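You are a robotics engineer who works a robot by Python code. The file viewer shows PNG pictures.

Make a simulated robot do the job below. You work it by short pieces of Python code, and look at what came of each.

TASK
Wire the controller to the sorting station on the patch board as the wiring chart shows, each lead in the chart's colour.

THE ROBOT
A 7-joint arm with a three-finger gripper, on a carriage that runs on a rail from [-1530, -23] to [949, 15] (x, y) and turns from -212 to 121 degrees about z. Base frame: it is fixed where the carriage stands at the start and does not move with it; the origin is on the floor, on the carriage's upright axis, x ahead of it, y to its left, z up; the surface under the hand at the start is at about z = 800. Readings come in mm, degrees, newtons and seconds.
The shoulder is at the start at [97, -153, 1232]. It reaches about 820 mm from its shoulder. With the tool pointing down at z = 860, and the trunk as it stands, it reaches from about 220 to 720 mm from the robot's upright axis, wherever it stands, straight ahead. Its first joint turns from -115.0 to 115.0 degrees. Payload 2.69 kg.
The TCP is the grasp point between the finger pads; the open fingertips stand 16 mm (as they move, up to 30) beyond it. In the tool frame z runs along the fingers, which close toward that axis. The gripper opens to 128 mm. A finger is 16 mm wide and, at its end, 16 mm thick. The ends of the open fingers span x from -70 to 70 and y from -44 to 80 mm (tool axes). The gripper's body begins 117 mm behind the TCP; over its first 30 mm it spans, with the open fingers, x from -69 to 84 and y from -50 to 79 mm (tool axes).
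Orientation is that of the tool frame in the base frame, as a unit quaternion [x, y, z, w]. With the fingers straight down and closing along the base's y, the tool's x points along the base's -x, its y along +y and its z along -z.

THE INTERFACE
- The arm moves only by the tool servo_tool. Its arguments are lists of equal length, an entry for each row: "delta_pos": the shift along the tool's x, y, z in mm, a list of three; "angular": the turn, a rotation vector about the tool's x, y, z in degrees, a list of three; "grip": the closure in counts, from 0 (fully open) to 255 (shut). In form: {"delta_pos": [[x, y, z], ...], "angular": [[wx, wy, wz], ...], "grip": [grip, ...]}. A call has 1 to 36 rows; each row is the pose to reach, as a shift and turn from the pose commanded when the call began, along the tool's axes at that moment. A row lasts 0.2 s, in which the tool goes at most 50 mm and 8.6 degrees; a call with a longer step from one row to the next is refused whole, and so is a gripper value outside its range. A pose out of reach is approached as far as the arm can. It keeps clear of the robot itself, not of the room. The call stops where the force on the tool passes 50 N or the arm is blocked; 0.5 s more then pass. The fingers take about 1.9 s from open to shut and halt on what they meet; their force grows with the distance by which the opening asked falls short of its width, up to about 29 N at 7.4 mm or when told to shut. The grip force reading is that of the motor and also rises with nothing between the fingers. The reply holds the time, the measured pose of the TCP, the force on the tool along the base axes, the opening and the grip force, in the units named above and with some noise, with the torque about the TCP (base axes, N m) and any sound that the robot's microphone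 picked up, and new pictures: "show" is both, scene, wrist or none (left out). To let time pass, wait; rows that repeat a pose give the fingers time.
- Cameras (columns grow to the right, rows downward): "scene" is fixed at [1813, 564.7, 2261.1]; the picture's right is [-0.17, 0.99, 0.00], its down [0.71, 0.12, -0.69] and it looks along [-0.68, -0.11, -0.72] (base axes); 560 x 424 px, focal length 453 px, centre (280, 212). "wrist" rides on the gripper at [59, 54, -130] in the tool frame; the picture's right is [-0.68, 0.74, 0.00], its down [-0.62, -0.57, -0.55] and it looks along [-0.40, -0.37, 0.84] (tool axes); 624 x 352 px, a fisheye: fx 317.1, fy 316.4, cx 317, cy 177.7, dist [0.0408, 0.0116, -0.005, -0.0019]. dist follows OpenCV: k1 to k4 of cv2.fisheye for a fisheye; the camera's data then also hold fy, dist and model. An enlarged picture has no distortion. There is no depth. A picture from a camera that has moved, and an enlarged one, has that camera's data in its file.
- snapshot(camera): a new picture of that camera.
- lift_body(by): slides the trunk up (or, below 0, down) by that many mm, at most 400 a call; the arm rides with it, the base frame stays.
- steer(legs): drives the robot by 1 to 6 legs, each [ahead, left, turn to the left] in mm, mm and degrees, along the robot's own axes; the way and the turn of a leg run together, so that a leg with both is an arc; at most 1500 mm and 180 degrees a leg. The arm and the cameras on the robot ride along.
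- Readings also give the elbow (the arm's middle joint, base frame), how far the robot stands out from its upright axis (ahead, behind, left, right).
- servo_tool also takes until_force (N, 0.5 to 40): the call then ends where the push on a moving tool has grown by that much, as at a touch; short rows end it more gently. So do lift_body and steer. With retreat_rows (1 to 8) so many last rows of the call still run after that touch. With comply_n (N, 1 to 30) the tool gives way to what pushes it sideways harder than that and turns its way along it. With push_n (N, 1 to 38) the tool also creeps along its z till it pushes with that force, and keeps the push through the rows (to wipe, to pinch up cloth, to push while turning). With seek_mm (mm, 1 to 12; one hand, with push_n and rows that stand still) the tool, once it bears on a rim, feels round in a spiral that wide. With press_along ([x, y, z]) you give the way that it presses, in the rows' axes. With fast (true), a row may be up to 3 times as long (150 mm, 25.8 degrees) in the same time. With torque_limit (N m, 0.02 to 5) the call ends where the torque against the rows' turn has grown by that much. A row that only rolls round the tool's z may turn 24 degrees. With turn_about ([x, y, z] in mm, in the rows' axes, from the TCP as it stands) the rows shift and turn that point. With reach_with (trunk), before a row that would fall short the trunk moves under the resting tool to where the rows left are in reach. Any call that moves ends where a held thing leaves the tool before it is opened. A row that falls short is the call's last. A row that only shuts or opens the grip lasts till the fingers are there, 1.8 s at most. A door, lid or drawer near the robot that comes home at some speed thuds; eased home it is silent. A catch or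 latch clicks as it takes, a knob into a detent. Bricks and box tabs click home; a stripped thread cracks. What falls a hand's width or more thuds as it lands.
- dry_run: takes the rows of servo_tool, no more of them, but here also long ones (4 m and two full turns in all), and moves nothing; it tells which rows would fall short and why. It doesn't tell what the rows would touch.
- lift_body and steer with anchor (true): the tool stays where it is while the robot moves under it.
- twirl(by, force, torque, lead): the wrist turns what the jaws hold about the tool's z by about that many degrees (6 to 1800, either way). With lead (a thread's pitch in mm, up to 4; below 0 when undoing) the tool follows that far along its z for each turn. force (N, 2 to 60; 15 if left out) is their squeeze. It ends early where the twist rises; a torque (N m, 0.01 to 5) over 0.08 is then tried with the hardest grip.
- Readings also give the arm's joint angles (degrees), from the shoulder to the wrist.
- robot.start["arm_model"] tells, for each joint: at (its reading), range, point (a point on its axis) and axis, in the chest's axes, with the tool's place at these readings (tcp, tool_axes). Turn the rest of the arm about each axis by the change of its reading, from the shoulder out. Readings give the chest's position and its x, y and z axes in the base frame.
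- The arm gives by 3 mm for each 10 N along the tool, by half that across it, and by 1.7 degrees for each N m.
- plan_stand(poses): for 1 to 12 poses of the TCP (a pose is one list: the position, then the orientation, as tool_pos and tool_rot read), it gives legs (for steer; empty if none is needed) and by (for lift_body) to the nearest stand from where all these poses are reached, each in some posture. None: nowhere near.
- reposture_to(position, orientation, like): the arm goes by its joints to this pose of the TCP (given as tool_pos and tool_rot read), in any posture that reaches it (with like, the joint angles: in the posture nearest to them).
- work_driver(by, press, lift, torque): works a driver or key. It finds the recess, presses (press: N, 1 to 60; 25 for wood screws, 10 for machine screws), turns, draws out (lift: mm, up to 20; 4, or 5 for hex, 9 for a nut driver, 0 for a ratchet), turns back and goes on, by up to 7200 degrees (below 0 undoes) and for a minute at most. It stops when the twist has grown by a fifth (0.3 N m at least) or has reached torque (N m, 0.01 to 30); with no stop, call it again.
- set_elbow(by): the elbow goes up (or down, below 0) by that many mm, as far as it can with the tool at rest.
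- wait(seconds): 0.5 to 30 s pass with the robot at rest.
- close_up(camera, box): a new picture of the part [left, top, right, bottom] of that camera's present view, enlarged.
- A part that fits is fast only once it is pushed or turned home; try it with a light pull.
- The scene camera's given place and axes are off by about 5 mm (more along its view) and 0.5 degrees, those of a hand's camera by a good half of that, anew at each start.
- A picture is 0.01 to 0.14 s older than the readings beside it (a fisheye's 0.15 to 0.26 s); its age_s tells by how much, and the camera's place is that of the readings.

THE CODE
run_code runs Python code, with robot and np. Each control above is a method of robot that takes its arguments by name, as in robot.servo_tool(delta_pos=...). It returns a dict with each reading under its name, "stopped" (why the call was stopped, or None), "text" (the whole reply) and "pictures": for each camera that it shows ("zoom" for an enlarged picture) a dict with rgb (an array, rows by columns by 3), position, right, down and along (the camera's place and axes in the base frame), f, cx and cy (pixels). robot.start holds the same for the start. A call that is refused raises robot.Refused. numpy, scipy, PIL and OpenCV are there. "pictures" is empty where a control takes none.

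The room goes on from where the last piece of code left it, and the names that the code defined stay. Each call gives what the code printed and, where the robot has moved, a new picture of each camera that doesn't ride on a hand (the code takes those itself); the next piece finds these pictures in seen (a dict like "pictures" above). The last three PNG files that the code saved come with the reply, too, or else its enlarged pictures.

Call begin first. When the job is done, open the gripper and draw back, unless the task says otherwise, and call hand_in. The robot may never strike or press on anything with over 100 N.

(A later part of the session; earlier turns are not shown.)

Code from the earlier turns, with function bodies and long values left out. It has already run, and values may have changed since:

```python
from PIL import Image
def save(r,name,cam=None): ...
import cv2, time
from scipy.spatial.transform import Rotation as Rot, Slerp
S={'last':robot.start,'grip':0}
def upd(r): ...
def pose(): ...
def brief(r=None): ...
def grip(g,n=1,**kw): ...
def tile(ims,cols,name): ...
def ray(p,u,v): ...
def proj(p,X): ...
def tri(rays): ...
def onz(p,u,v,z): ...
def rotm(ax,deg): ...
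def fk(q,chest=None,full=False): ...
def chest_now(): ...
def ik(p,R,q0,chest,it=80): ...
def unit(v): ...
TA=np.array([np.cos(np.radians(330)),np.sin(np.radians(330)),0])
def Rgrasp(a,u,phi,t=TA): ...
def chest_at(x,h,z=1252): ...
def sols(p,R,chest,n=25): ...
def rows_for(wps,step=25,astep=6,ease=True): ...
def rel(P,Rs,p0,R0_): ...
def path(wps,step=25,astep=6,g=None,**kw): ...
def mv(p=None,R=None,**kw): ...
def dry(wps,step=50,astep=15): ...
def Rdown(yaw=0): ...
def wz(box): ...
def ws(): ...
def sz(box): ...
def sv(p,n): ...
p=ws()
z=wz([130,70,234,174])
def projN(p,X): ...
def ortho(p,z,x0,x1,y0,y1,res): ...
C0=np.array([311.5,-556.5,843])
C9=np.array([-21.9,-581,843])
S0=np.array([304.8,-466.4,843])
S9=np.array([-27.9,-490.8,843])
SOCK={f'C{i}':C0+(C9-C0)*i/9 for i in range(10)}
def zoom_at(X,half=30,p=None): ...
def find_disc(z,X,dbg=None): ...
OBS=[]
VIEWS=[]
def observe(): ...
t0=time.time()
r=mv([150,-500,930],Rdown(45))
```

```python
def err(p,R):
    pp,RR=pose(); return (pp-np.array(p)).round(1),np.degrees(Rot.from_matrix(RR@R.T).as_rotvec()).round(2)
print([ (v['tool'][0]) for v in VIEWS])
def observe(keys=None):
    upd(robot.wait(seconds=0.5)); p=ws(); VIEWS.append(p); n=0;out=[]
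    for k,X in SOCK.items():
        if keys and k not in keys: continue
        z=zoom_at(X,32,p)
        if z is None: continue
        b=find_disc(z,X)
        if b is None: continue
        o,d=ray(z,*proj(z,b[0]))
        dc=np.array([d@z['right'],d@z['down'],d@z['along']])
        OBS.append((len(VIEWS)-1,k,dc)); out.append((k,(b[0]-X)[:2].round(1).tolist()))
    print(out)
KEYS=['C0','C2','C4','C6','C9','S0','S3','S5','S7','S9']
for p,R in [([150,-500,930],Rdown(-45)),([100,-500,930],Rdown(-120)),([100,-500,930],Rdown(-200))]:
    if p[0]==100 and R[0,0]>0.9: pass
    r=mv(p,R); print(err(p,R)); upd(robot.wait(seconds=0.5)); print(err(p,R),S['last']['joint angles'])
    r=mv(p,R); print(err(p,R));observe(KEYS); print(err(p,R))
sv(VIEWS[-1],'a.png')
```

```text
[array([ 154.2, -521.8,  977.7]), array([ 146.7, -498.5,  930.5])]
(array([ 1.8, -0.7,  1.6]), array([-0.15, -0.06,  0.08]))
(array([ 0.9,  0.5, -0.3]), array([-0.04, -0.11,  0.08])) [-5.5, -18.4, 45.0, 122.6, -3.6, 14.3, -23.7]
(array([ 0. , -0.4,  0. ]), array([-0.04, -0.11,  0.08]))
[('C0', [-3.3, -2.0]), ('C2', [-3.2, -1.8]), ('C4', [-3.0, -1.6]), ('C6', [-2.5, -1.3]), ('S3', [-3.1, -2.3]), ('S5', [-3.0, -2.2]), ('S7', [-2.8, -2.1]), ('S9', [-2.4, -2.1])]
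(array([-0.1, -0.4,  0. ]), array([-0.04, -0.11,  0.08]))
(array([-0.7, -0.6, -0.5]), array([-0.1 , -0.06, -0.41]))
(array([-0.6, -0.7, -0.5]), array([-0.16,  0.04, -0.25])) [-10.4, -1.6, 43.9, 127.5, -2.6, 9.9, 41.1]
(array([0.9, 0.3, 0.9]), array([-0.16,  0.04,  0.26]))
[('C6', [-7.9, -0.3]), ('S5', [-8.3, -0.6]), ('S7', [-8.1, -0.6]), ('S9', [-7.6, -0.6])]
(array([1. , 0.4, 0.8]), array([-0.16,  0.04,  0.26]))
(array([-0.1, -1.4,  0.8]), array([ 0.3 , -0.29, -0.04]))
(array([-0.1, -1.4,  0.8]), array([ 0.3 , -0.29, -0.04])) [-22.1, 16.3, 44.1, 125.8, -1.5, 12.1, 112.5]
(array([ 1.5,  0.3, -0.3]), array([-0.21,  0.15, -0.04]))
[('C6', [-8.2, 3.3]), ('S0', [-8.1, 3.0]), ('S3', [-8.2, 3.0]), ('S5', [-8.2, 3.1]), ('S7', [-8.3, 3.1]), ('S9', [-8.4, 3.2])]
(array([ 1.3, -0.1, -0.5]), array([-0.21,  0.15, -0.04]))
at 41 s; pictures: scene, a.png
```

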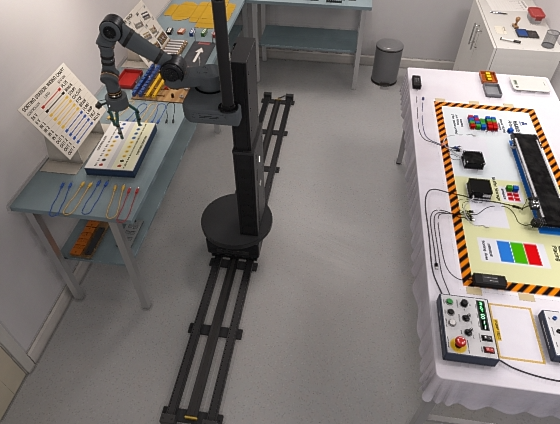

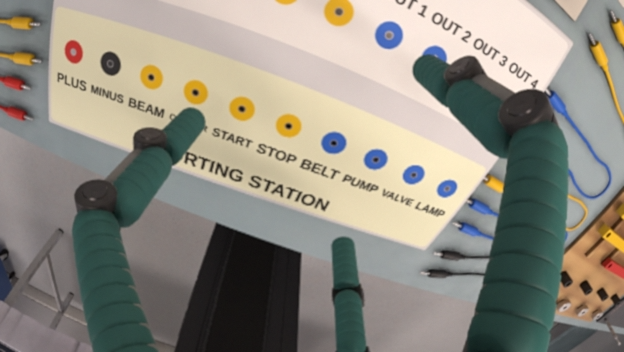

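```python
from scipy.optimize import least_squares
def camR(p): return np.c_[p['right'],p['down'],p['along']]
RCT=Rot.from_matrix(np.array([v['tool'][1].T@camR(v) for v in VIEWS])).mean().as_matrix()
TCT=np.mean([v['tool'][1].T@(v['position']-v['tool'][0]) for v in VIEWS],0)
print(TCT,[v['tool'][1].T@(v['position']-v['tool'][0]) for v in VIEWS])
def sockpos(x,k):
    i=int(k[1]);c,s=np.cos(x[3]),np.sin(x[3])
    return np.array([x[0],x[1],x[2]])-np.array([c,s,0])*x[4]*i+(np.array([-s,c,0])*x[5] if k[0]=='S' else 0)
def resid(x):
    out=[];dR=Rot.from_rotvec(x[9:12]).as_matrix()
    for vi,k,dc in OBS:
        v=VIEWS[vi];Rt=camR(v)@RCT.T
        o=v['position']+Rt@x[6:9]; d=camR(v)@dR@dc
        X=sockpos(x,k)-o; out.append(X-d*(X@d))
    return np.concatenate(out)
def fit():
    x=least_squares(resid,np.r_[310,-556,843,0.07,37,90,np.zeros(6)],x_scale=np.r_[1,1,1,.003,.1,1,1,1,1,.003,.003,.003]).x
    rr=resid(x).reshape(-1,3);print(x[:9],np.degrees(x[3]),np.degrees(x[9:]),'rms',np.sqrt((rr**2).sum(1).mean()))
    for vi in range(len(VIEWS)):
        m=[i for i,o in enumerate(OBS) if o[0]==vi]
        if m:print(vi,len(m),rr[m].mean(0),rr[m].std(0))
    return x
X_=fit()
for k in SOCK: SOCK[k]=sockpos(X_,k)
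R1=Rgrasp([0,0,-1],[0,1,0],33);R2=Rgrasp([0,0,-1],[-1,0,0],33)
print(Rot.from_matrix(R1).as_quat(),Rot.from_matrix(R2).as_quat())
print(dry([([100,-520,950],Rdown(-90)),([150,-560,920],R2)]))
print(dry([([100,-520,950],Rdown(-90)),([150,-480,920],R1)]))
```

```text
[  59.46   54.28 -131.05] [array([  60.95,   55.71, -132.23]), array([  59.2 ,   54.37, -131.  ]), array([  59.51,   53.64, -130.67]), array([  59.05,   52.87, -130.22]), array([  58.58,   54.82, -131.14])]
[ 307.05 -559.04 1004.99    0.05   37.46   91.09    2.78    4.43 -163.62] 3.117350038992245 [-0.35 -0.81  0.74] rms 0.28116460547138
0 15 [-0.06 -0.06 -0.  ] [0.08 0.07 0.05]
1 13 [ 0.22  0.1  -0.01] [0.07 0.15 0.04]
2 8 [-0.19  0.05  0.08] [0.17 0.14 0.07]
3 4 [ 0.36  0.08 -0.19] [0.05 0.12 0.08]
4 6 [-0.19 -0.18 -0.06] [0.12 0.04 0.14]
[ 0.83  0.48 -0.14  0.25] [0.25 0.93 0.07 0.27]
every row is in reach
every row is in reach
at 41 s; pictures: scene
```

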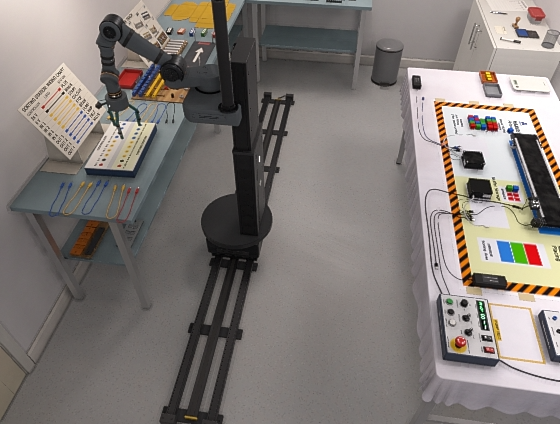

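```python
X_[2]=843;X_[0]=307;X_[1]=-557
for k in SOCK: SOCK[k]=sockpos(X_,k)
r=path([([100,-520,950],Rdown(-90)),([150,-480,920],R1)]); brief(); observe(KEYS+['C3','S4','C5'])
r=path([([150,-540,920],R2)]); brief(); observe(KEYS+['C3','S4','C5'])
R3=Rgrasp([0,0,-1],[1,1,0],33)
r=path([([150,-500,940],R1),([200,-500,920],R3)]); brief(); observe(KEYS+['C3','S4','C5'])
X_=fit()
tile([v['rgb'] for v in VIEWS[-3:]],2,'a.png')
for v in VIEWS: print(v['tool'][1].T@(v['position']-v['tool'][0]),np.degrees(Rot.from_matrix(v['tool'][1].T@camR(v)@RCT.T).as_rotvec()))
```

```text
t 46.5 pos [150.1, -478.6, 919.4] rot [0.832, 0.477, -0.142, 0.246] F [-0.2, -0.7, 0.6] w 128.0 gf 0.2 J [-64.1, 63.3, 54.0, 147.6, 18.7, -64.1, 48.4] stop None
[('C3', [-4.0, -7.9]), ('C4', [-3.9, -8.6]), ('C5', [-3.7, -9.2]), ('C6', [-3.6, -9.9]), ('S3', [-5.8, -8.1]), ('S4', [-5.7, -8.8]), ('S5', [-5.5, -9.5]), ('S7', [-5.2, -10.8])]
t 50.8 pos [150.5, -541.2, 920.7] rot [0.249, 0.927, 0.075, 0.27] F [-0.9, 0.2, -0.8] w 128.0 gf 0.1 J [-13.2, 21.3, 53.5, 115.2, -103.1, -41.5, 60.9] stop None
[('C0', [7.6, -1.4]), ('C2', [7.6, -3.0]), ('C3', [7.6, -3.8]), ('C4', [7.6, -4.6]), ('C5', [7.8, -5.4]), ('S0', [5.8, -1.6]), ('S3', [5.8, -4.0])]
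t 56.5 pos [197.9, -497.5, 919.8] rot [0.951, 0.125, -0.224, 0.173] F [0.2, 0.3, 0.4] w 128.0 gf 0.1 J [-70.6, 42.8, 51.0, 118.9, 98.9, -36.3, 20.7] stop None
[('C3', [-8.1, -4.3]), ('C4', [-8.3, -5.0]), ('C5', [-8.3, -5.8]), ('C6', [-8.4, -6.5]), ('C9', [-8.4, -8.7]), ('S3', [-9.8, -4.0]), ('S4', [-9.9, -4.7]), ('S5', [-9.8, -5.5]), ('S7', [-9.9, -7.0])]
[ 305.92 -555.85  849.8     0.07   37.09   90.13    2.64    2.82   -6.74] 4.011823864362603 [-0.13 -0.41 -0.02] rms 0.6476835701968123
0 15 [-0.39  0.08 -0.18] [0.12 0.17 0.09]
1 13 [ 0.24  0.39 -0.01] [0.1  0.19 0.07]
2 8 [-0.61 -0.15  0.16] [0.22 0.18 0.11]
3 4 [ 0.14 -0.69  0.04] [0.05 0.02 0.12]
4 6 [-0.07  0.21 -0.01] [0.3  0.1  0.18]
5 8 [ 0.75 -0.48  0.04] [0.25 0.17 0.23]
6 7 [ 0.08 -0.59  0.32] [0.22 0.1  0.2 ]
7 9 [ 0.17  0.46 -0.27] [0.23 0.1  0.23]
[  60.95   55.71 -132.23] [ 0.08 -0.07 -0.07]
[  59.2    54.37 -131.  ] [ 0.   -0.01  0.06]
[  59.51   53.64 -130.67] [-0.01  0.   -0.07]
[  59.05   52.87 -130.22] [ 0.02  0.09 -0.01]
[  58.58   54.82 -131.14] [-0.09 -0.02  0.08]
[  58.46   53.7  -130.89] [ 0.08 -0.1  -0.08]
[  61.34   55.04 -130.1 ] [-0.11 -0.04 -0.07]
[  58.98   55.31 -130.96] [-0.03  0.02  0.02]
at 57 s; pictures: scene, a.png
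```

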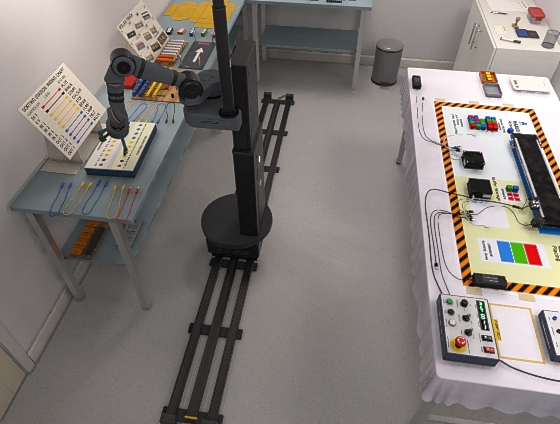

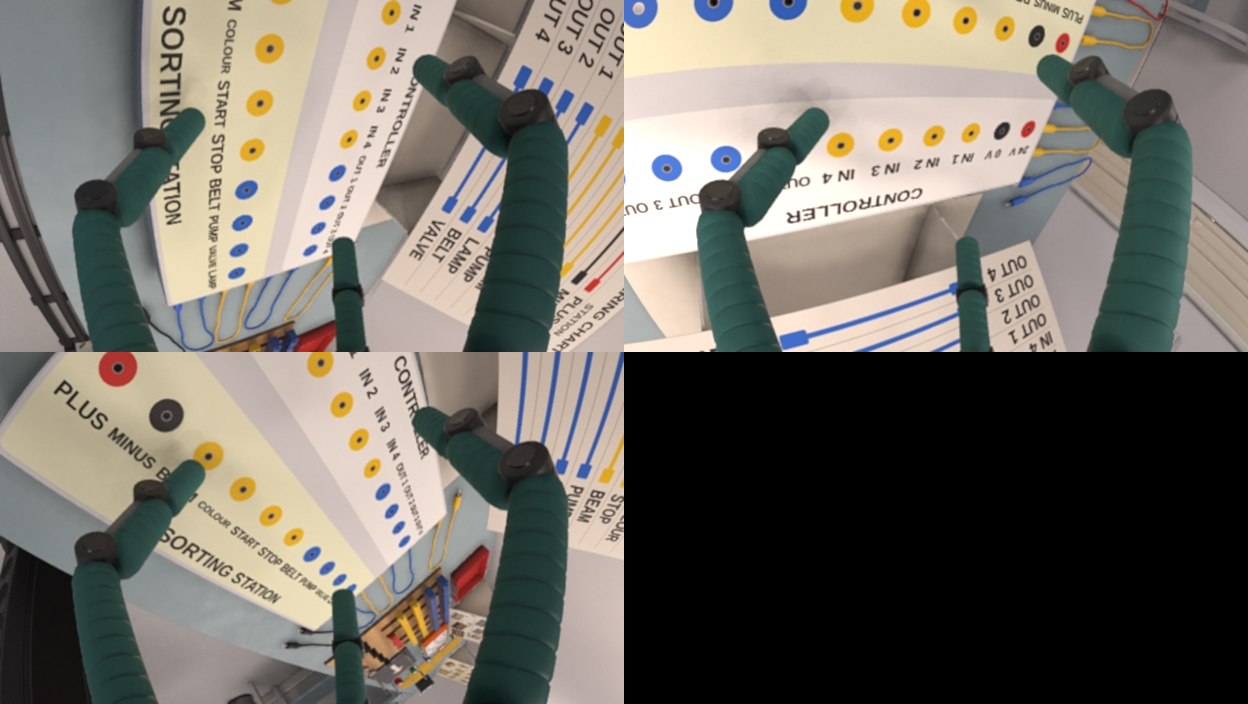

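```python
def resid2(x,w):
    out=[];dR=Rot.from_rotvec(x[9:12]).as_matrix()
    for vi,k,dc in OBS:
        v=VIEWS[vi];Rt=camR(v)@RCT.T
        o1=v['position']; o2=v['tool'][0]+Rt@TCT
        o=o1*(1-w)+o2*w+Rt@x[6:9]; d=camR(v)@dR@dc
        X=sockpos(x,k)-o; out.append(X-d*(X@d))
    return np.concatenate(out)
for w in (-0.5,0,0.5,1):
    s=least_squares(resid2,X_,args=(w,),x_scale=np.r_[1,1,1,.003,.1,1,1,1,1,.003,.003,.003]);x=s.x
    print(w,x[:9],np.degrees(x[3]),np.degrees(x[9:]),np.sqrt(2*s.cost/len(OBS)))
r=mv([150,-480,960],Rdown(-90)); brief()
for i in range(4):
    upd(robot.wait(seconds=0.5));v=ws();print(v['tool'][0],v['position'],v['tool'][1].T@(v['position']-v['tool'][0]))
```

```text
-0.5 [ 305.27 -555.41  850.21    0.07   37.01   89.82    2.54    2.88   -6.24] 4.076301073555091 [-0.22 -0.45 -0.07] 0.9180035027699971
0 [ 305.92 -555.85  849.8     0.07   37.09   90.13    2.64    2.82   -6.74] 4.011825424876224 [-0.13 -0.41 -0.02] 0.6476835701922918
0.5 [ 306.56 -556.31  849.4     0.07   37.17   90.45    2.74    2.78   -7.24] 3.9460310322833245 [-0.05 -0.38  0.03] 0.6434343569922378
1 [ 307.21 -556.76  848.99    0.07   37.26   90.77    2.84    2.77   -7.74] 3.8787357662647115 [ 0.03 -0.35  0.07] 0.9095821452673322
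OFF by 10.749883720301376 clock: 60.0
tool_pos: [158.8, -482.6, 954.4]
tool_rot: [0.768, 0.639, -0.038, 0.027]
wrist_force: [-0.1, 0.1, 0.5]
ft_torque: [0.03, -0.02, -0.02]
grip_width: 128.0
grip_force: 0.0
joint angles: [-15.3, -9.5, 32.0, 133.6, 164.6, -12.4, -122.4]
elbow: [125.0, -376.2, 1448.8]
out of reach, approached as far as the arm can: row 13 (row 13: joint 5 at its end (1 is at the shoulder); short by 5.0 mm and 6.0 degrees)
joints allow a turn about the tool's z of: [290.0, -60.0]
trunk travel left (down, up): [-842.0, 148.0]
robot x, y, heading: [1.6, 0.5, -88.9]
stands out: [552.0, 219.0, 1160.0, 1741.0]
chest position: [0.7, 0.5, 1225.0]
chest axes: [[0.0192, -0.9998, -0.0001], [0.9998, 0.0192, -0.0002], [0.0002, -0.0001, 1.0]]
t 60.0 pos [158.8, -482.6, 954.4] rot [0.768, 0.639, -0.038, 0.027] F [-0.1, 0.1, 0.5] w 128.0 gf 0.0 J [-15.3, -9.5, 32.0, 133.6, 164.6, -12.4, -122.4] stop off
[ 158.1 -481.8  953.8] [ 225.5 -422.4 1077.8] [  58.74   54.67 -130.41]
[ 158.1 -481.8  953.8] [ 225.5 -422.4 1077.8] [  58.74   54.67 -130.41]
[ 158.1 -481.8  953.8] [ 225.5 -422.4 1077.8] [  58.74   54.67 -130.41]
[ 158.1 -481.8  953.8] [ 225.5 -422.4 1077.8] [  58.74   54.67 -130.41]
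at 62 s; pictures: scene
```

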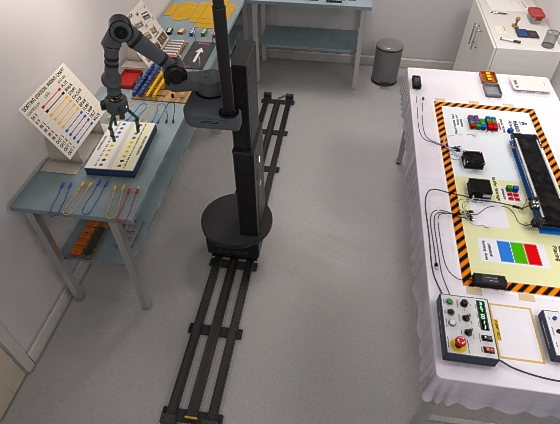

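```python
s=least_squares(resid2,X_,args=(0.25,),x_scale=np.r_[1,1,1,.003,.1,1,1,1,1,.003,.003,.003]);X_=s.x;print(X_)
for k in SOCK: SOCK[k]=sockpos(X_,k)
CAL={'dt':X_[6:9].copy(),'dR':Rot.from_rotvec(X_[9:12]).as_matrix()}
def fix(p):
    Rt=camR(p)@RCT.T; q=dict(p)
    o=0.75*p['position']+0.25*(p['tool'][0]+Rt@TCT)
    q['tcp']=o-Rt@TCT; q['Rt']=Rt
    q['position']=o+Rt@CAL['dt']; Rc=camR(p)@CAL['dR']
    q['right'],q['down'],q['along']=Rc[:,0],Rc[:,1],Rc[:,2]
    return q
def intool(p):
    q=dict(p); q['position']=TCT+CAL['dt']; Rc=RCT@CAL['dR']
    q['right'],q['down'],q['along']=Rc[:,0],Rc[:,1],Rc[:,2]
    return q
def quat(R): return list(map(float,Rot.from_matrix(R).as_quat()))
def repost(p,R,like=None):
    kw={} if like is None else {'like':list(map(float,like))}
    return upd(robot.reposture_to(position=list(map(float,p)),orientation=quat(R),**kw))
p,R=pose(); mv(p+[0,0,100],R); brief()
r=repost([150,-520,1050],Rdown(-90),[0,-20,25,110,0,45,10]); brief()
def draw_fingers(z,w,ztip,col=(255,0,0)):
    im=z['rgb'].copy();q=intool(z)
    for a in (90,210,330):
        c=(w/2+8)*np.array([np.cos(np.radians(a)),np.sin(np.radians(a)),0])
        for zz in ztip:
            th=np.linspace(0,2*np.pi,40)
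            P=c+np.c_[8*np.cos(th),8*np.sin(th),np.full(40,zz)]
            uv=projN(q,P)-0.5
            cv2.polylines(im,[np.round(uv*8).astype(np.int32)],False,col,1,cv2.LINE_AA,3)
    return im
ims=[]
for box in ([150,80,230,160],[395,40,475,120],[305,220,385,300]):
    ims.append(draw_fingers(wz(box),128,[16,6]))
r=grip(205,2);w=r['grip_width'];upd(robot.wait(seconds=0.5));print(w)
ZF=wz([255,95,385,225]);ims.append(draw_fingers(ZF,w,[30,20,10]))
tile(ims,2,'a.png')
```

```text
[ 306.24 -556.08  849.6     0.07   37.13   90.29    2.69    2.8    -6.99   -0.     -0.01    0.  ]
OFF by 94.60343545559 clock: 62.7
tool_pos: [158.8, -481.4, 959.2]
tool_rot: [0.768, 0.638, -0.039, 0.028]
wrist_force: [0.2, 0.1, -1.0]
ft_torque: [0.0, 0.01, 0.0]
grip_width: 128.0
grip_force: 0.0
joint angles: [-15.3, -9.5, 31.0, 134.1, 164.9, -12.9, -122.4]
elbow: [124.3, -372.1, 1457.0]
out of reach, approached as far as the arm can: row 1 (row 1: joint 5 at its end (1 is at the shoulder); short by 22.0 mm and 0.0 degrees)
joints allow a turn about the tool's z of: [300.0, -60.0]
trunk travel left (down, up): [-842.0, 148.0]
robot x, y, heading: [1.6, 0.5, -88.9]
stands out: [551.0, 218.0, 1160.0, 1741.0]
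chest position: [0.5, 0.5, 1225.0]
chest axes: [[0.0192, -0.9998, 0.0], [0.9998, 0.0192, 0.0], [0.0, 0.0, 1.0]]
t 62.7 pos [158.8, -481.4, 959.2] rot [0.768, 0.638, -0.039, 0.028] F [0.2, 0.1, -1.0] w 128.0 gf 0.0 J [-15.3, -9.5, 31.0, 134.1, 164.9, -12.9, -122.4] stop off
t 66.9 pos [149.9, -519.4, 1049.8] rot [0.707, 0.707, 0.001, 0.0] F [0.7, 0.2, 0.6] w 128.0 gf 0.2 J [-4.1, -18.6, 23.4, 113.2, -13.0, 50.4, 10.3] stop None
24.7
at 69 s; pictures: scene, a.png
```

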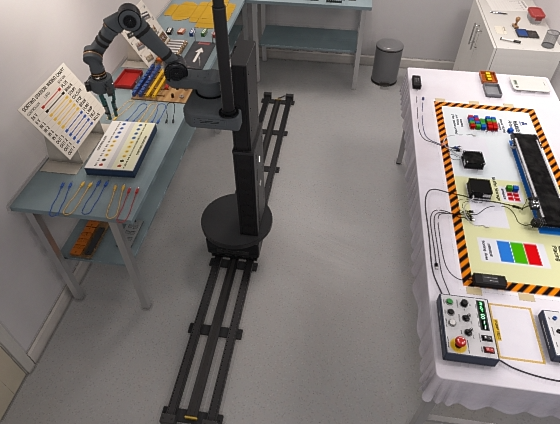

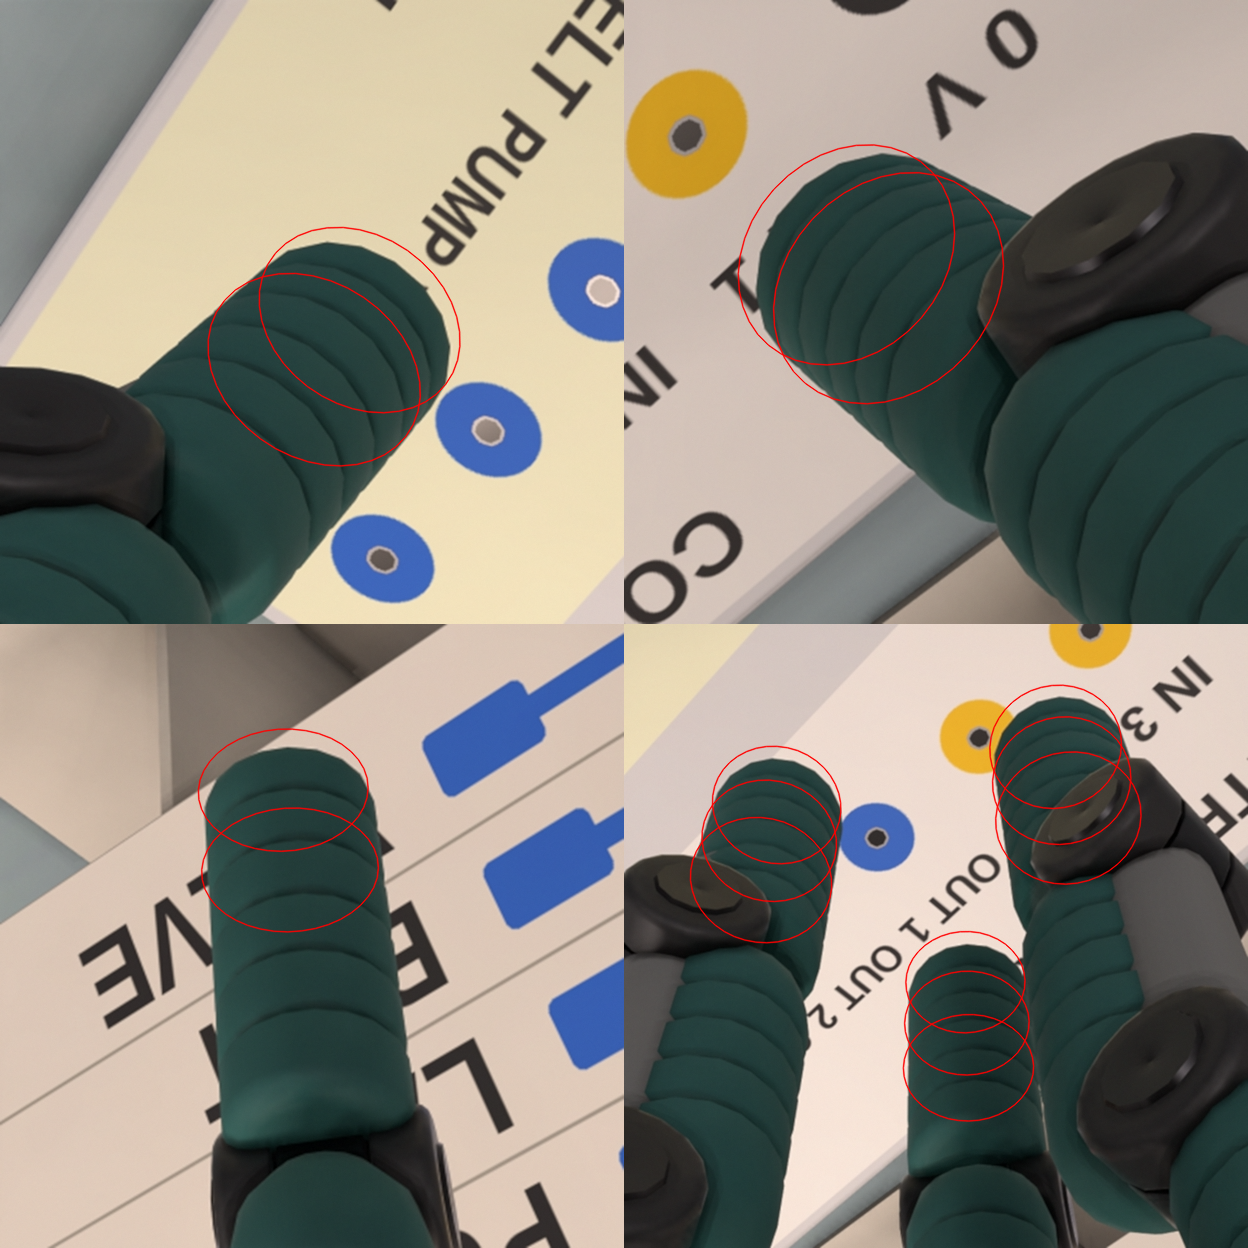

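```python
grip(0,1)
r=upd(robot.steer(legs=[[0,300,0]])); brief(); print(r['robot x, y, heading'])
mv([430,-440,940],Rdown(-90)); brief(); upd(robot.wait(seconds=0.5))
A1=ws(); sv(A1,'a.png')
A1z=wz([150,0,450,300]); sv(A1z,'b.png')
o=ortho(fix(A1),807,300,700,-800,-250,0.6); Image.fromarray(o).save('c.png')
```

```text
t 73.3 pos [445.2, -516.1, 1050.0] rot [0.708, 0.706, 0.001, 0.0] F [0.2, 1.0, 0.0] w 127.7 gf 0.1 J [-4.1, -18.6, 23.3, 113.3, -13.0, 50.4, 10.3] stop None
[297.8, -1.1, -88.7]
t 74.8 pos [429.3, -439.8, 939.2] rot [0.708, 0.706, 0.0, 0.0] F [0.1, -0.5, 0.1] w 127.7 gf 0.1 J [-4.1, -22.2, 33.9, 138.0, -1.6, 9.2, 24.3] stop None
at 75 s; pictures: scene, a.png, b.png, c.png
```

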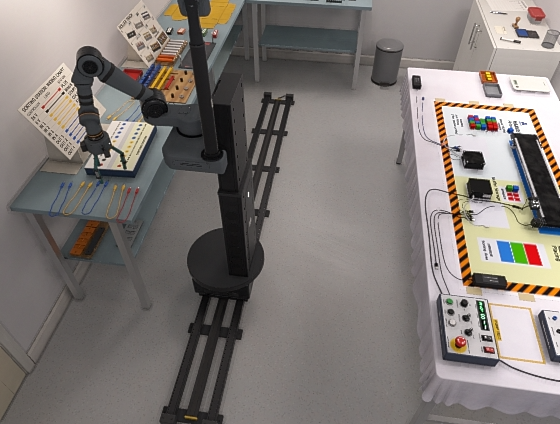

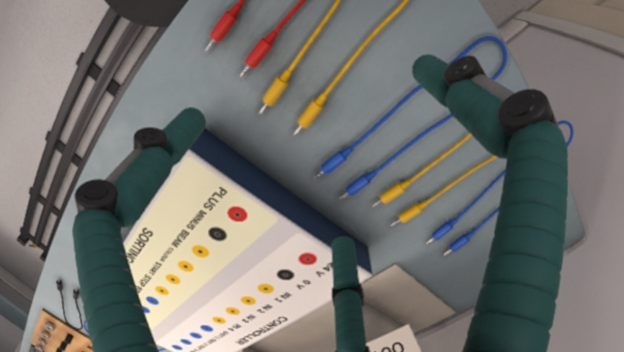

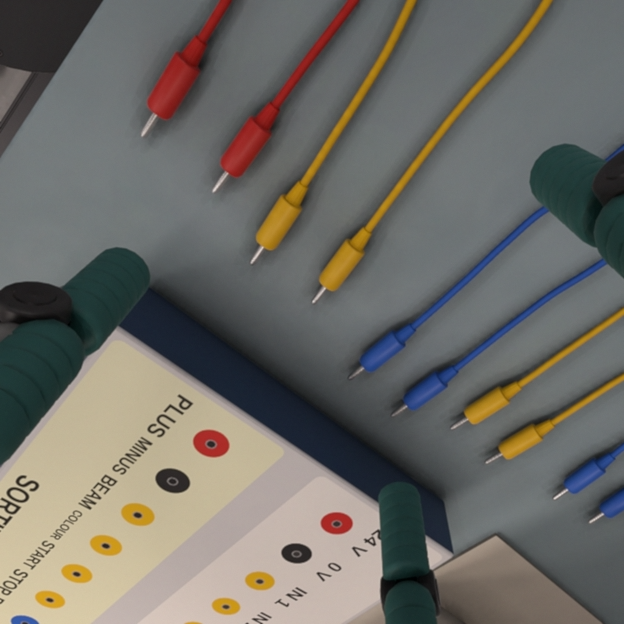

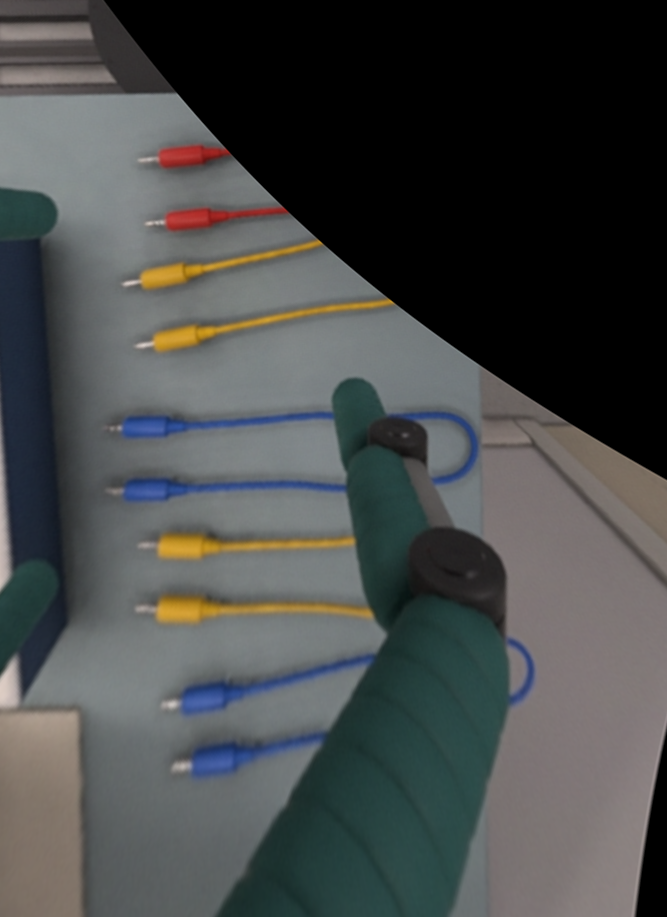

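```python
zA=zoom_at([405,-365,807],60,A1); sv(zA,'a.png')
mv([420,-400,950],Rdown(-45),g=205); brief(); upd(robot.wait(seconds=0.5))
A2=ws(); zB=zoom_at([405,-365,807],60,A2); sv(zB,'b.png')
o1=ortho(fix(zA),806,370,450,-400,-330,0.125);o2=ortho(fix(zB),806,370,450,-400,-330,0.125)
tile([o1,o2],2,'c.png')
print(dry([([330,-345,950],Rdown(-45)),([330,-345,820],Rdown(-45))]))
```

```text
t 77.5 pos [421.6, -400.4, 950.7] rot [0.38, 0.925, -0.001, -0.001] F [0.3, 0.4, 0.5] w 25.7 gf 0.1 J [12.5, -50.9, 30.7, 140.6, -3.9, 10.1, -7.0] stop None
every row is in reach
at 78 s; pictures: scene, a.png, b.png, c.png
```

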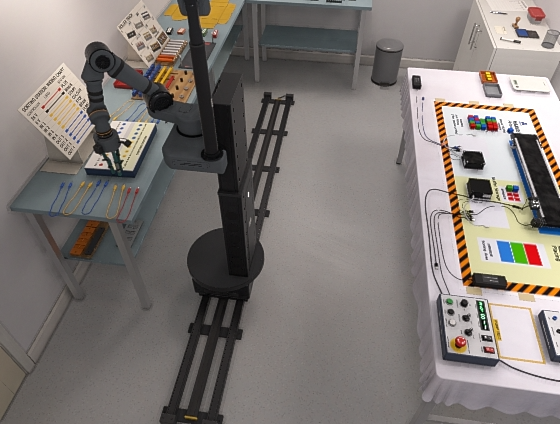

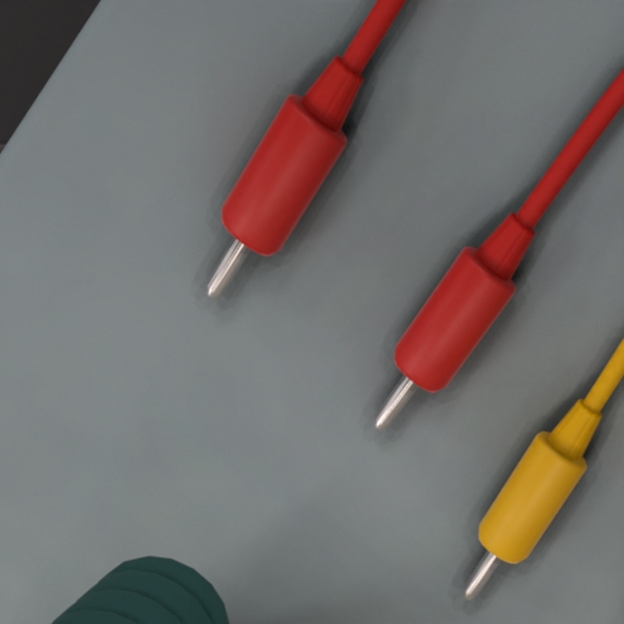

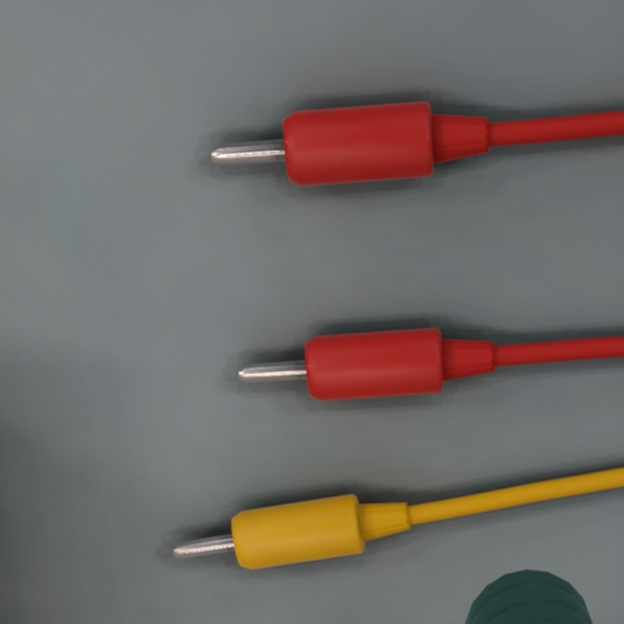

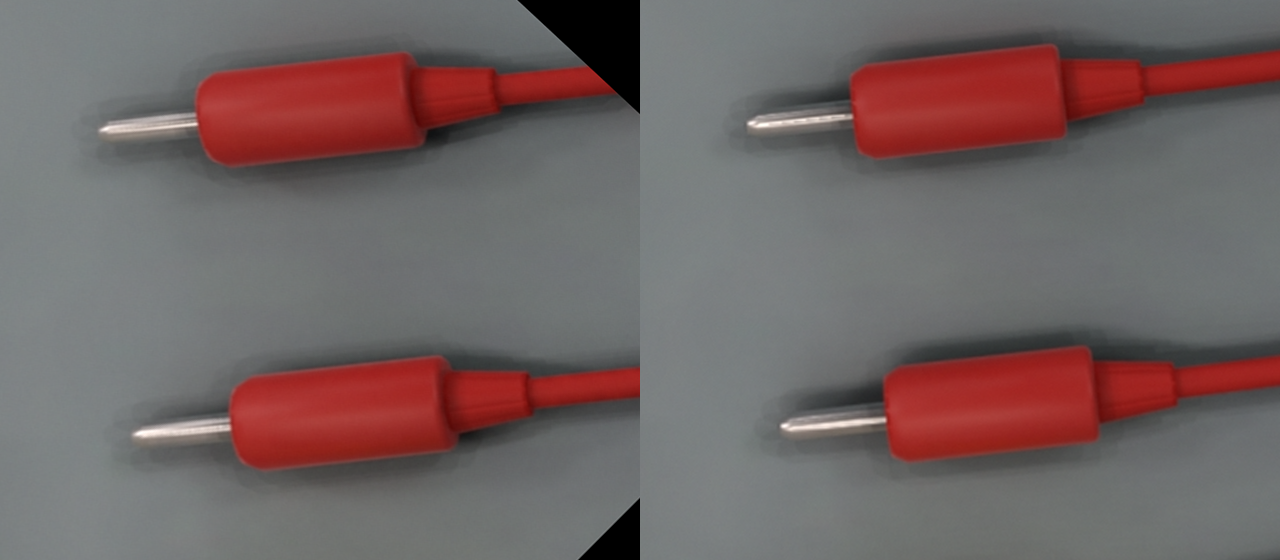

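```python
upd(robot.lift_body(by=-80)) if False else None
mv([330,-347,900],Rdown(-45)); mv([330,-347,845],Rdown(-45)); mv([330,-347,845],Rdown(-45));brief()
r=mv([330,-347,820],Rdown(-45),step=1.0,until_force=3); print(r['text'])
r=upd(robot.wait(seconds=0.5)); print(r['tool_pos'],r['mean force'] if 'mean force' in r else r['wrist_force'])
v=fix(ws());print(v['tcp'])
mv(pose()[0]+[0,0,60],Rdown(-45)); brief()
```

```text
t 81.2 pos [331.6, -346.8, 843.1] rot [0.383, 0.924, -0.001, -0.002] F [0.1, 1.5, 0.0] w 25.7 gf 0.0 J [41.1, -78.9, 56.3, 142.0, 6.0, -21.1, -1.6] stop None
STOP: stopped in row 17: the force on the tool changed by as much as was asked; the commanded pose now lies on the row's line, as far along as the tool got
clock: 85.1
tool_pos: [328.8, -346.0, 829.3]
tool_rot: [0.383, 0.924, -0.001, -0.002]
wrist_force: [-1.2, 0.4, 0.3]
ft_torque: [-0.01, 0.03, -0.01]
grip_width: 25.7
grip_force: 0.1
joint angles: [41.8, -79.1, 59.8, 140.2, 6.3, -23.1, -1.4]
elbow: [359.3, -383.7, 1339.4]
joints allow a turn about the tool's z of: [340.0, -170.0]
trunk travel left (down, up): [-843.0, 147.0]
robot x, y, heading: [298.1, -1.1, -88.7]
stands out: [463.0, 219.0, 864.0, 2037.0]
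chest position: [295.7, 4.6, 1226.6]
chest axes: [[0.0168, -0.9999, 0.0001], [0.9999, 0.0168, 0.0], [0.0, 0.0001, 1.0]]
stopped in row 17: the force on the tool changed by as much as was asked; the commanded pose now lies on the row's line, as far along as the tool got
[328.8, -346.0, 829.3] [-0.09, -0.21, 0.45]
[ 328.31 -345.68  829.48]
t 86.6 pos [327.9, -345.7, 889.0] rot [0.382, 0.924, -0.002, -0.001] F [-0.7, -0.4, 0.5] w 25.7 gf 0.1 J [41.2, -78.4, 37.8, 147.9, 3.8, -6.6, -7.4] stop None
at 87 s; pictures: scene
```

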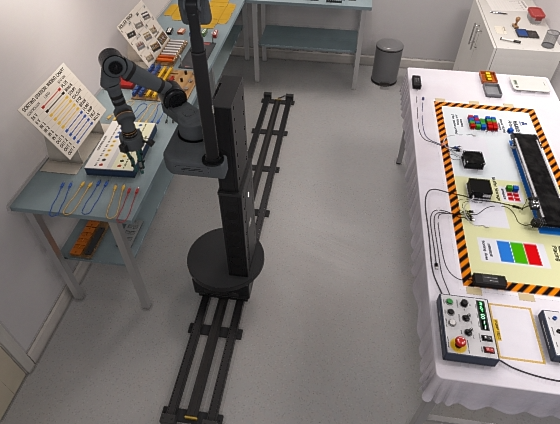

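```python
from scipy.optimize import minimize
def cmask(rgb,col):
    hsv=cv2.cvtColor(cv2.GaussianBlur(rgb,(0,0),0.8),cv2.COLOR_RGB2HSV).astype(int);H,Sa,V=hsv[...,0],hsv[...,1],hsv[...,2]
    if col=='red': m=((H<8)|(H>170))&(Sa>110)&(V>40)
    if col=='yellow': m=(H>14)&(H<30)&(Sa>140)&(V>50)
    if col=='blue': m=(H>102)&(H<122)&(Sa>115)&(V>45)
    if col=='black': m=(V<62)&(Sa<90)
    if col=='green': m=(H>70)&(H<98)&(Sa>70)
    return m
TH=np.linspace(0,2*np.pi,32,endpoint=False)
def circ(c,a,r):
    e1=unit(np.cross(a,[0.3,0.5,0.8]));e2=np.cross(a,e1)
    return c+r*(np.cos(TH)[:,None]*e1+np.sin(TH)[:,None]*e2)
LB,LP=26.,14.
def sil(p,F,a,pin=False):
    parts=[[(0,5.0),(-0.4,5.6),(-1.2,6),(-LB+.4,6),(-LB,5.7)],[(-LB,3.9),(-LB-10,2.8)]]
    if pin: parts.append([(0,1.9),(LP-2,1.9),(LP,0.6)])
    return [cv2.convexHull((projN(p,np.vstack([circ(F+a*s,a,r) for s,r in pr]))-0.5).astype(np.float32))[:,0] for pr in parts]
def rend(shape,polys):
    c=np.zeros(shape,np.uint8)
    for q in polys: cv2.fillConvexPoly(c,np.round(q*16).astype(np.int32),255,cv2.LINE_AA,4)
    return c.astype(np.float32)/255
def overlay(p,F,a,im=None,col=(0,255,255)):
    im=p['rgb'].copy() if im is None else im
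    for q in sil(p,F,a,True): cv2.polylines(im,[np.round(q*16).astype(np.int32)],True,col,1,cv2.LINE_AA,4)
    return im
def weight(rgb,col):
    W=cmask(rgb,col).astype(np.float32)*2-1
    W[cmask(rgb,'green')]=0
    return W
def fit_lying(z,col,c0,yaw0,zz=806):
    """c0: body centre xy; yaw0: pin direction (deg)"""
    W=weight(z['rgb'],col)
    def par(x):
        a=np.array([np.cos(np.radians(x[2])),np.sin(np.radians(x[2])),0]); return np.array([x[0],x[1],zz])+a*13,a
    def cost(x): return -(rend(W.shape,sil(z,*par(x)))*W).sum()
    best=None
    for dx,dy in ((0,0),(4,0),(-4,0),(0,4),(0,-4)):
        x0=np.array([c0[0]+dx,c0[1]+dy,yaw0])
        s=minimize(cost,x0,method='Nelder-Mead',options=dict(initial_simplex=np.vstack([x0,x0+np.diag([3,3,8])]),xatol=0.05,fatol=1))
        if best is None or s.fun<best.fun:best=s
    F,a=par(best.x); q=-best.fun/rend(W.shape,sil(z,F,a)).sum()
    return F,a,best.x,q
for z in (zA,zB):
    F,a,x,q=fit_lying(fix(z),'red',[411,-381],184);print(F,x,q)
Image.fromarray(overlay(fix(zB),F,a)).save('a.png')
def pinch_local(t=TA,zc=28.5): return -8.1*t+np.array([0,0,zc])
def track(poses,q0,chest):
    q=np.array(q0,float);out=[]
    for p,R in poses:
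        q,e=ik(p,R,q,chest,30);out.append((q.copy(),e))
    return out
Rg=Rgrasp(a,[0,0,1],35);Pp=F-a*22;pg=Pp-Rg@pinch_local();print(pg)
for cx in (500,600):
  for cz in (1130,1230):
    print(cx,cz,[q.round(0) for q in sols(pg,Rg,chest_at(cx,-89,cz),10)[:4]])
```

```text
[ 400.45 -383.09  806.  ] [ 413.37 -381.67  186.25] 0.9442030885123945
[ 401.07 -381.99  806.  ] [ 413.98 -380.5   186.59] 0.9368054557626186
[ 441.5  -377.32  828.98]
500 1130 [array([ -87.,   86.,   64.,  120.,  101.,  -65., -128.]), array([ 22., -77.,  64., 125., -61.,  56.,  23.]), array([ -73.,   70.,   64.,  129.,   97.,  -66., -116.]), array([ -68.,   64.,   64.,  132.,   96.,  -67., -112.])]
500 1230 [array([ 36., -92.,  84.,  99., -58.,  61.,  16.]), array([ 21., -76.,  84., 110., -63.,  53.,  29.]), array([ -78.,   76.,   84.,  109., -121.,   67.,   28.]), array([ -68.,   64.,   85.,  115.,   94.,  -68., -108.])]
600 1130 [array([  54.,  -97.,   64.,  122.,  139.,  -60., -128.]), array([ 48., -91.,  64., 126., -75.,  58.,  26.]), array([ 37., -79.,  64., 133., -81.,  54.,  36.]), array([  94., -129.,   69.,   95.,  -73.,   76.,   -8.])]
600 1230 [array([  43.,  -86.,   85.,  113.,  129.,  -54., -116.]), array([  37.,  -79.,   85.,  116.,  124.,  -52., -111.]), array([  27.,  -66.,   87.,  122.,  114.,  -51., -102.]), array([-49.,  65.,  87., 122.,  78., -82., -98.])]
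at 87 s; pictures: a.png
```

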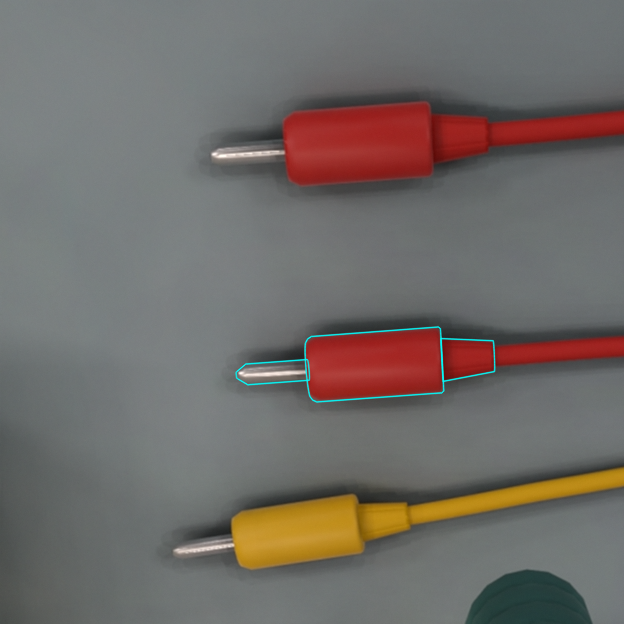

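```python
def rail(x,anchor=False):
    cx=S['last']['chest position'][0]
    kw={'anchor':True} if anchor else {}
    r=upd(robot.steer(legs=[[0,float(x-cx),0]],**kw))
    if r['stopped']: print('STEER STOP',r['stopped'])
    return r
def trunk(z,anchor=False):
    kw={'anchor':True} if anchor else {}
    r=upd(robot.lift_body(by=float(z-S['last']['chest position'][2]),**kw))
    if r['stopped']: print('LIFT STOP',r['stopped'])
    return r
mv([330,-450,1040],Rdown(-45)); brief()
rail(490); trunk(1150); brief(); print(S['last']['chest position'])
r=repost(pg+[0,0,110],Rg,[15,-65,45,130,-60,60,20]); brief(); print(r['elbow'])
print(dry([(pg,Rg)]))
```

```text
t 88.7 pos [329.5, -449.9, 1041.3] rot [0.382, 0.924, 0.001, 0.0] F [0.5, -0.6, 0.2] w 25.7 gf 0.0 J [38.0, -62.0, 16.1, 121.0, -12.9, 49.9, -33.3] stop None
t 91.8 pos [526.9, -447.8, 990.7] rot [0.383, 0.924, 0.005, 0.001] F [0.6, -0.4, 0.2] w 25.7 gf 0.1 J [38.3, -62.2, 16.4, 120.5, -12.6, 50.6, -34.0] stop None
[493.8, 7.8, 1151.2]
t 93.5 pos [442.0, -378.4, 939.1] rot [0.183, 0.868, -0.145, -0.438] F [0.3, 0.0, -0.3] w 25.7 gf 0.1 J [15.4, -70.0, 44.0, 136.2, -58.6, 64.1, 12.9] stop None
[641.8, -331.6, 1332.5]
every row is in reach
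at 93 s; pictures: scene
```

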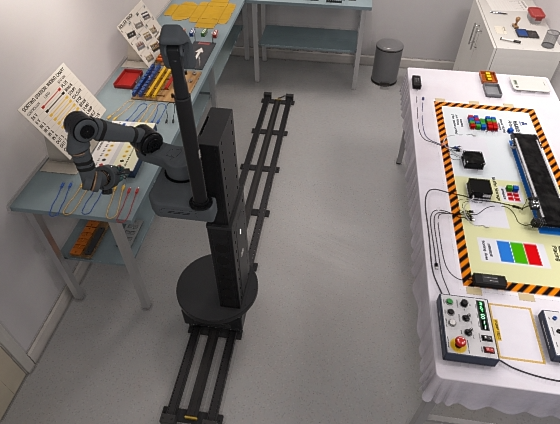

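```python
def settle(): return upd(robot.wait(seconds=0.5))
mv(pg+[0,0,20],Rg); settle(); brief()
v=ws(); sv(v,'a.png')
z=fix(wz([245,80,395,230]))
F,a,x,q=fit_lying(z,'red',[413.7,-381],186.4);print(F,x,q)
Image.fromarray(overlay(z,F,a)).save('b.png')
sv(sz([70,150,140,220]),'c.png')
```

```text
t 95.6 pos [441.5, -375.3, 850.4] rot [0.177, 0.869, -0.145, -0.439] F [-0.5, 0.3, -1.1] w 25.7 gf 0.0 J [17.9, -73.7, 63.8, 127.1, -60.7, 55.0, 24.8] stop None
[ 410.4  -416.87  806.  ] [ 418.7  -406.87  230.32] -0.042873568822175176
at 96 s; pictures: scene, a.png, b.png, c.png
```

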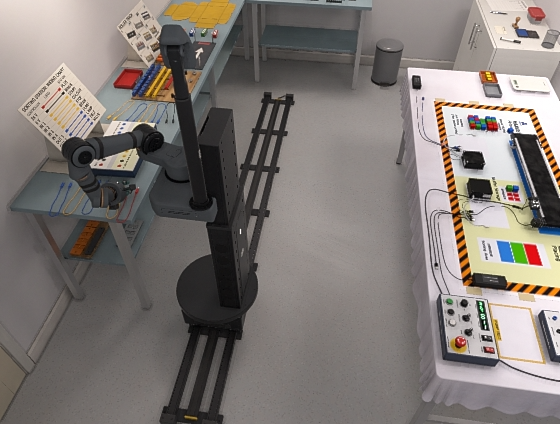

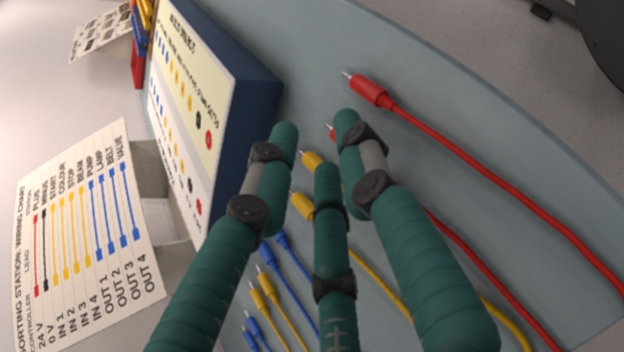

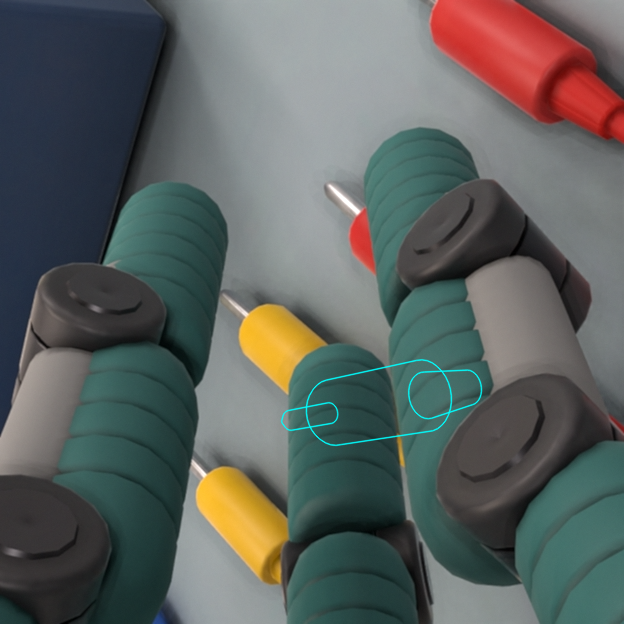

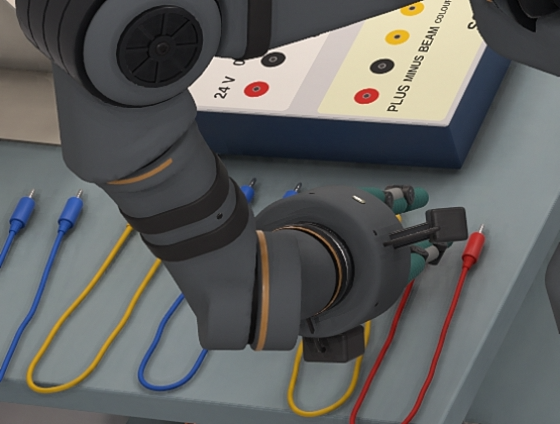

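```python
def goto(p,R,tol=0.7,n=2,**kw):
    r=mv(p,R,**kw)
    for _ in range(n):
        if r['stopped']: break
        e,ea=err(p,R)
        if np.linalg.norm(e)<tol and np.linalg.norm(ea)<0.8: break
        r=mv(p,R)
    return r
a=np.array([np.cos(np.radians(186.4)),np.sin(np.radians(186.4)),0])
mv(pg+[0,0,12]-a*35,Rg); settle()
z=fix(wz([265,50,395,180]))
F,a,x,q=fit_lying(z,'red',[413.7,-381],186.4);print(F,x,q, z['tcp']-pose()[0])
im1=overlay(z,F,a)
Rg=Rgrasp(a,[0,0,1],35);Pp=F-a*22;pg=Pp-Rg@pinch_local()
goto(pg+[0,0,14],Rg,g=212); settle(); brief()
goto(pg+[0,0,5],Rg); settle(); brief(); print(err(pg,Rg))
z=fix(wz([265,80,385,200])); print(z['tcp']-pg)
tile([im1,overlay(z,F,a)],2,'a.png')
```

```text
[ 399.71 -383.82  806.  ] [ 412.62 -382.29  186.78] 0.906033913085907 [-0.7  -0.47 -0.03]
t 99.2 pos [439.4, -378.5, 843.2] rot [0.178, 0.869, -0.144, -0.438] F [-0.1, 0.5, 0.0] w 21.2 gf 0.0 J [18.1, -73.2, 65.5, 125.9, -61.8, 54.7, 25.5] stop None
t 101.6 pos [440.8, -379.7, 833.1] rot [0.178, 0.869, -0.144, -0.439] F [-0.4, 0.3, -1.0] w 21.2 gf 0.1 J [18.0, -72.9, 67.2, 124.4, -62.1, 54.5, 25.8] stop None
(array([ 0.7, -0.7,  4.1]), array([ 0.21,  0.05, -0.05]))
[-1.07  0.48  3.98]
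at 102 s; pictures: scene, a.png
```

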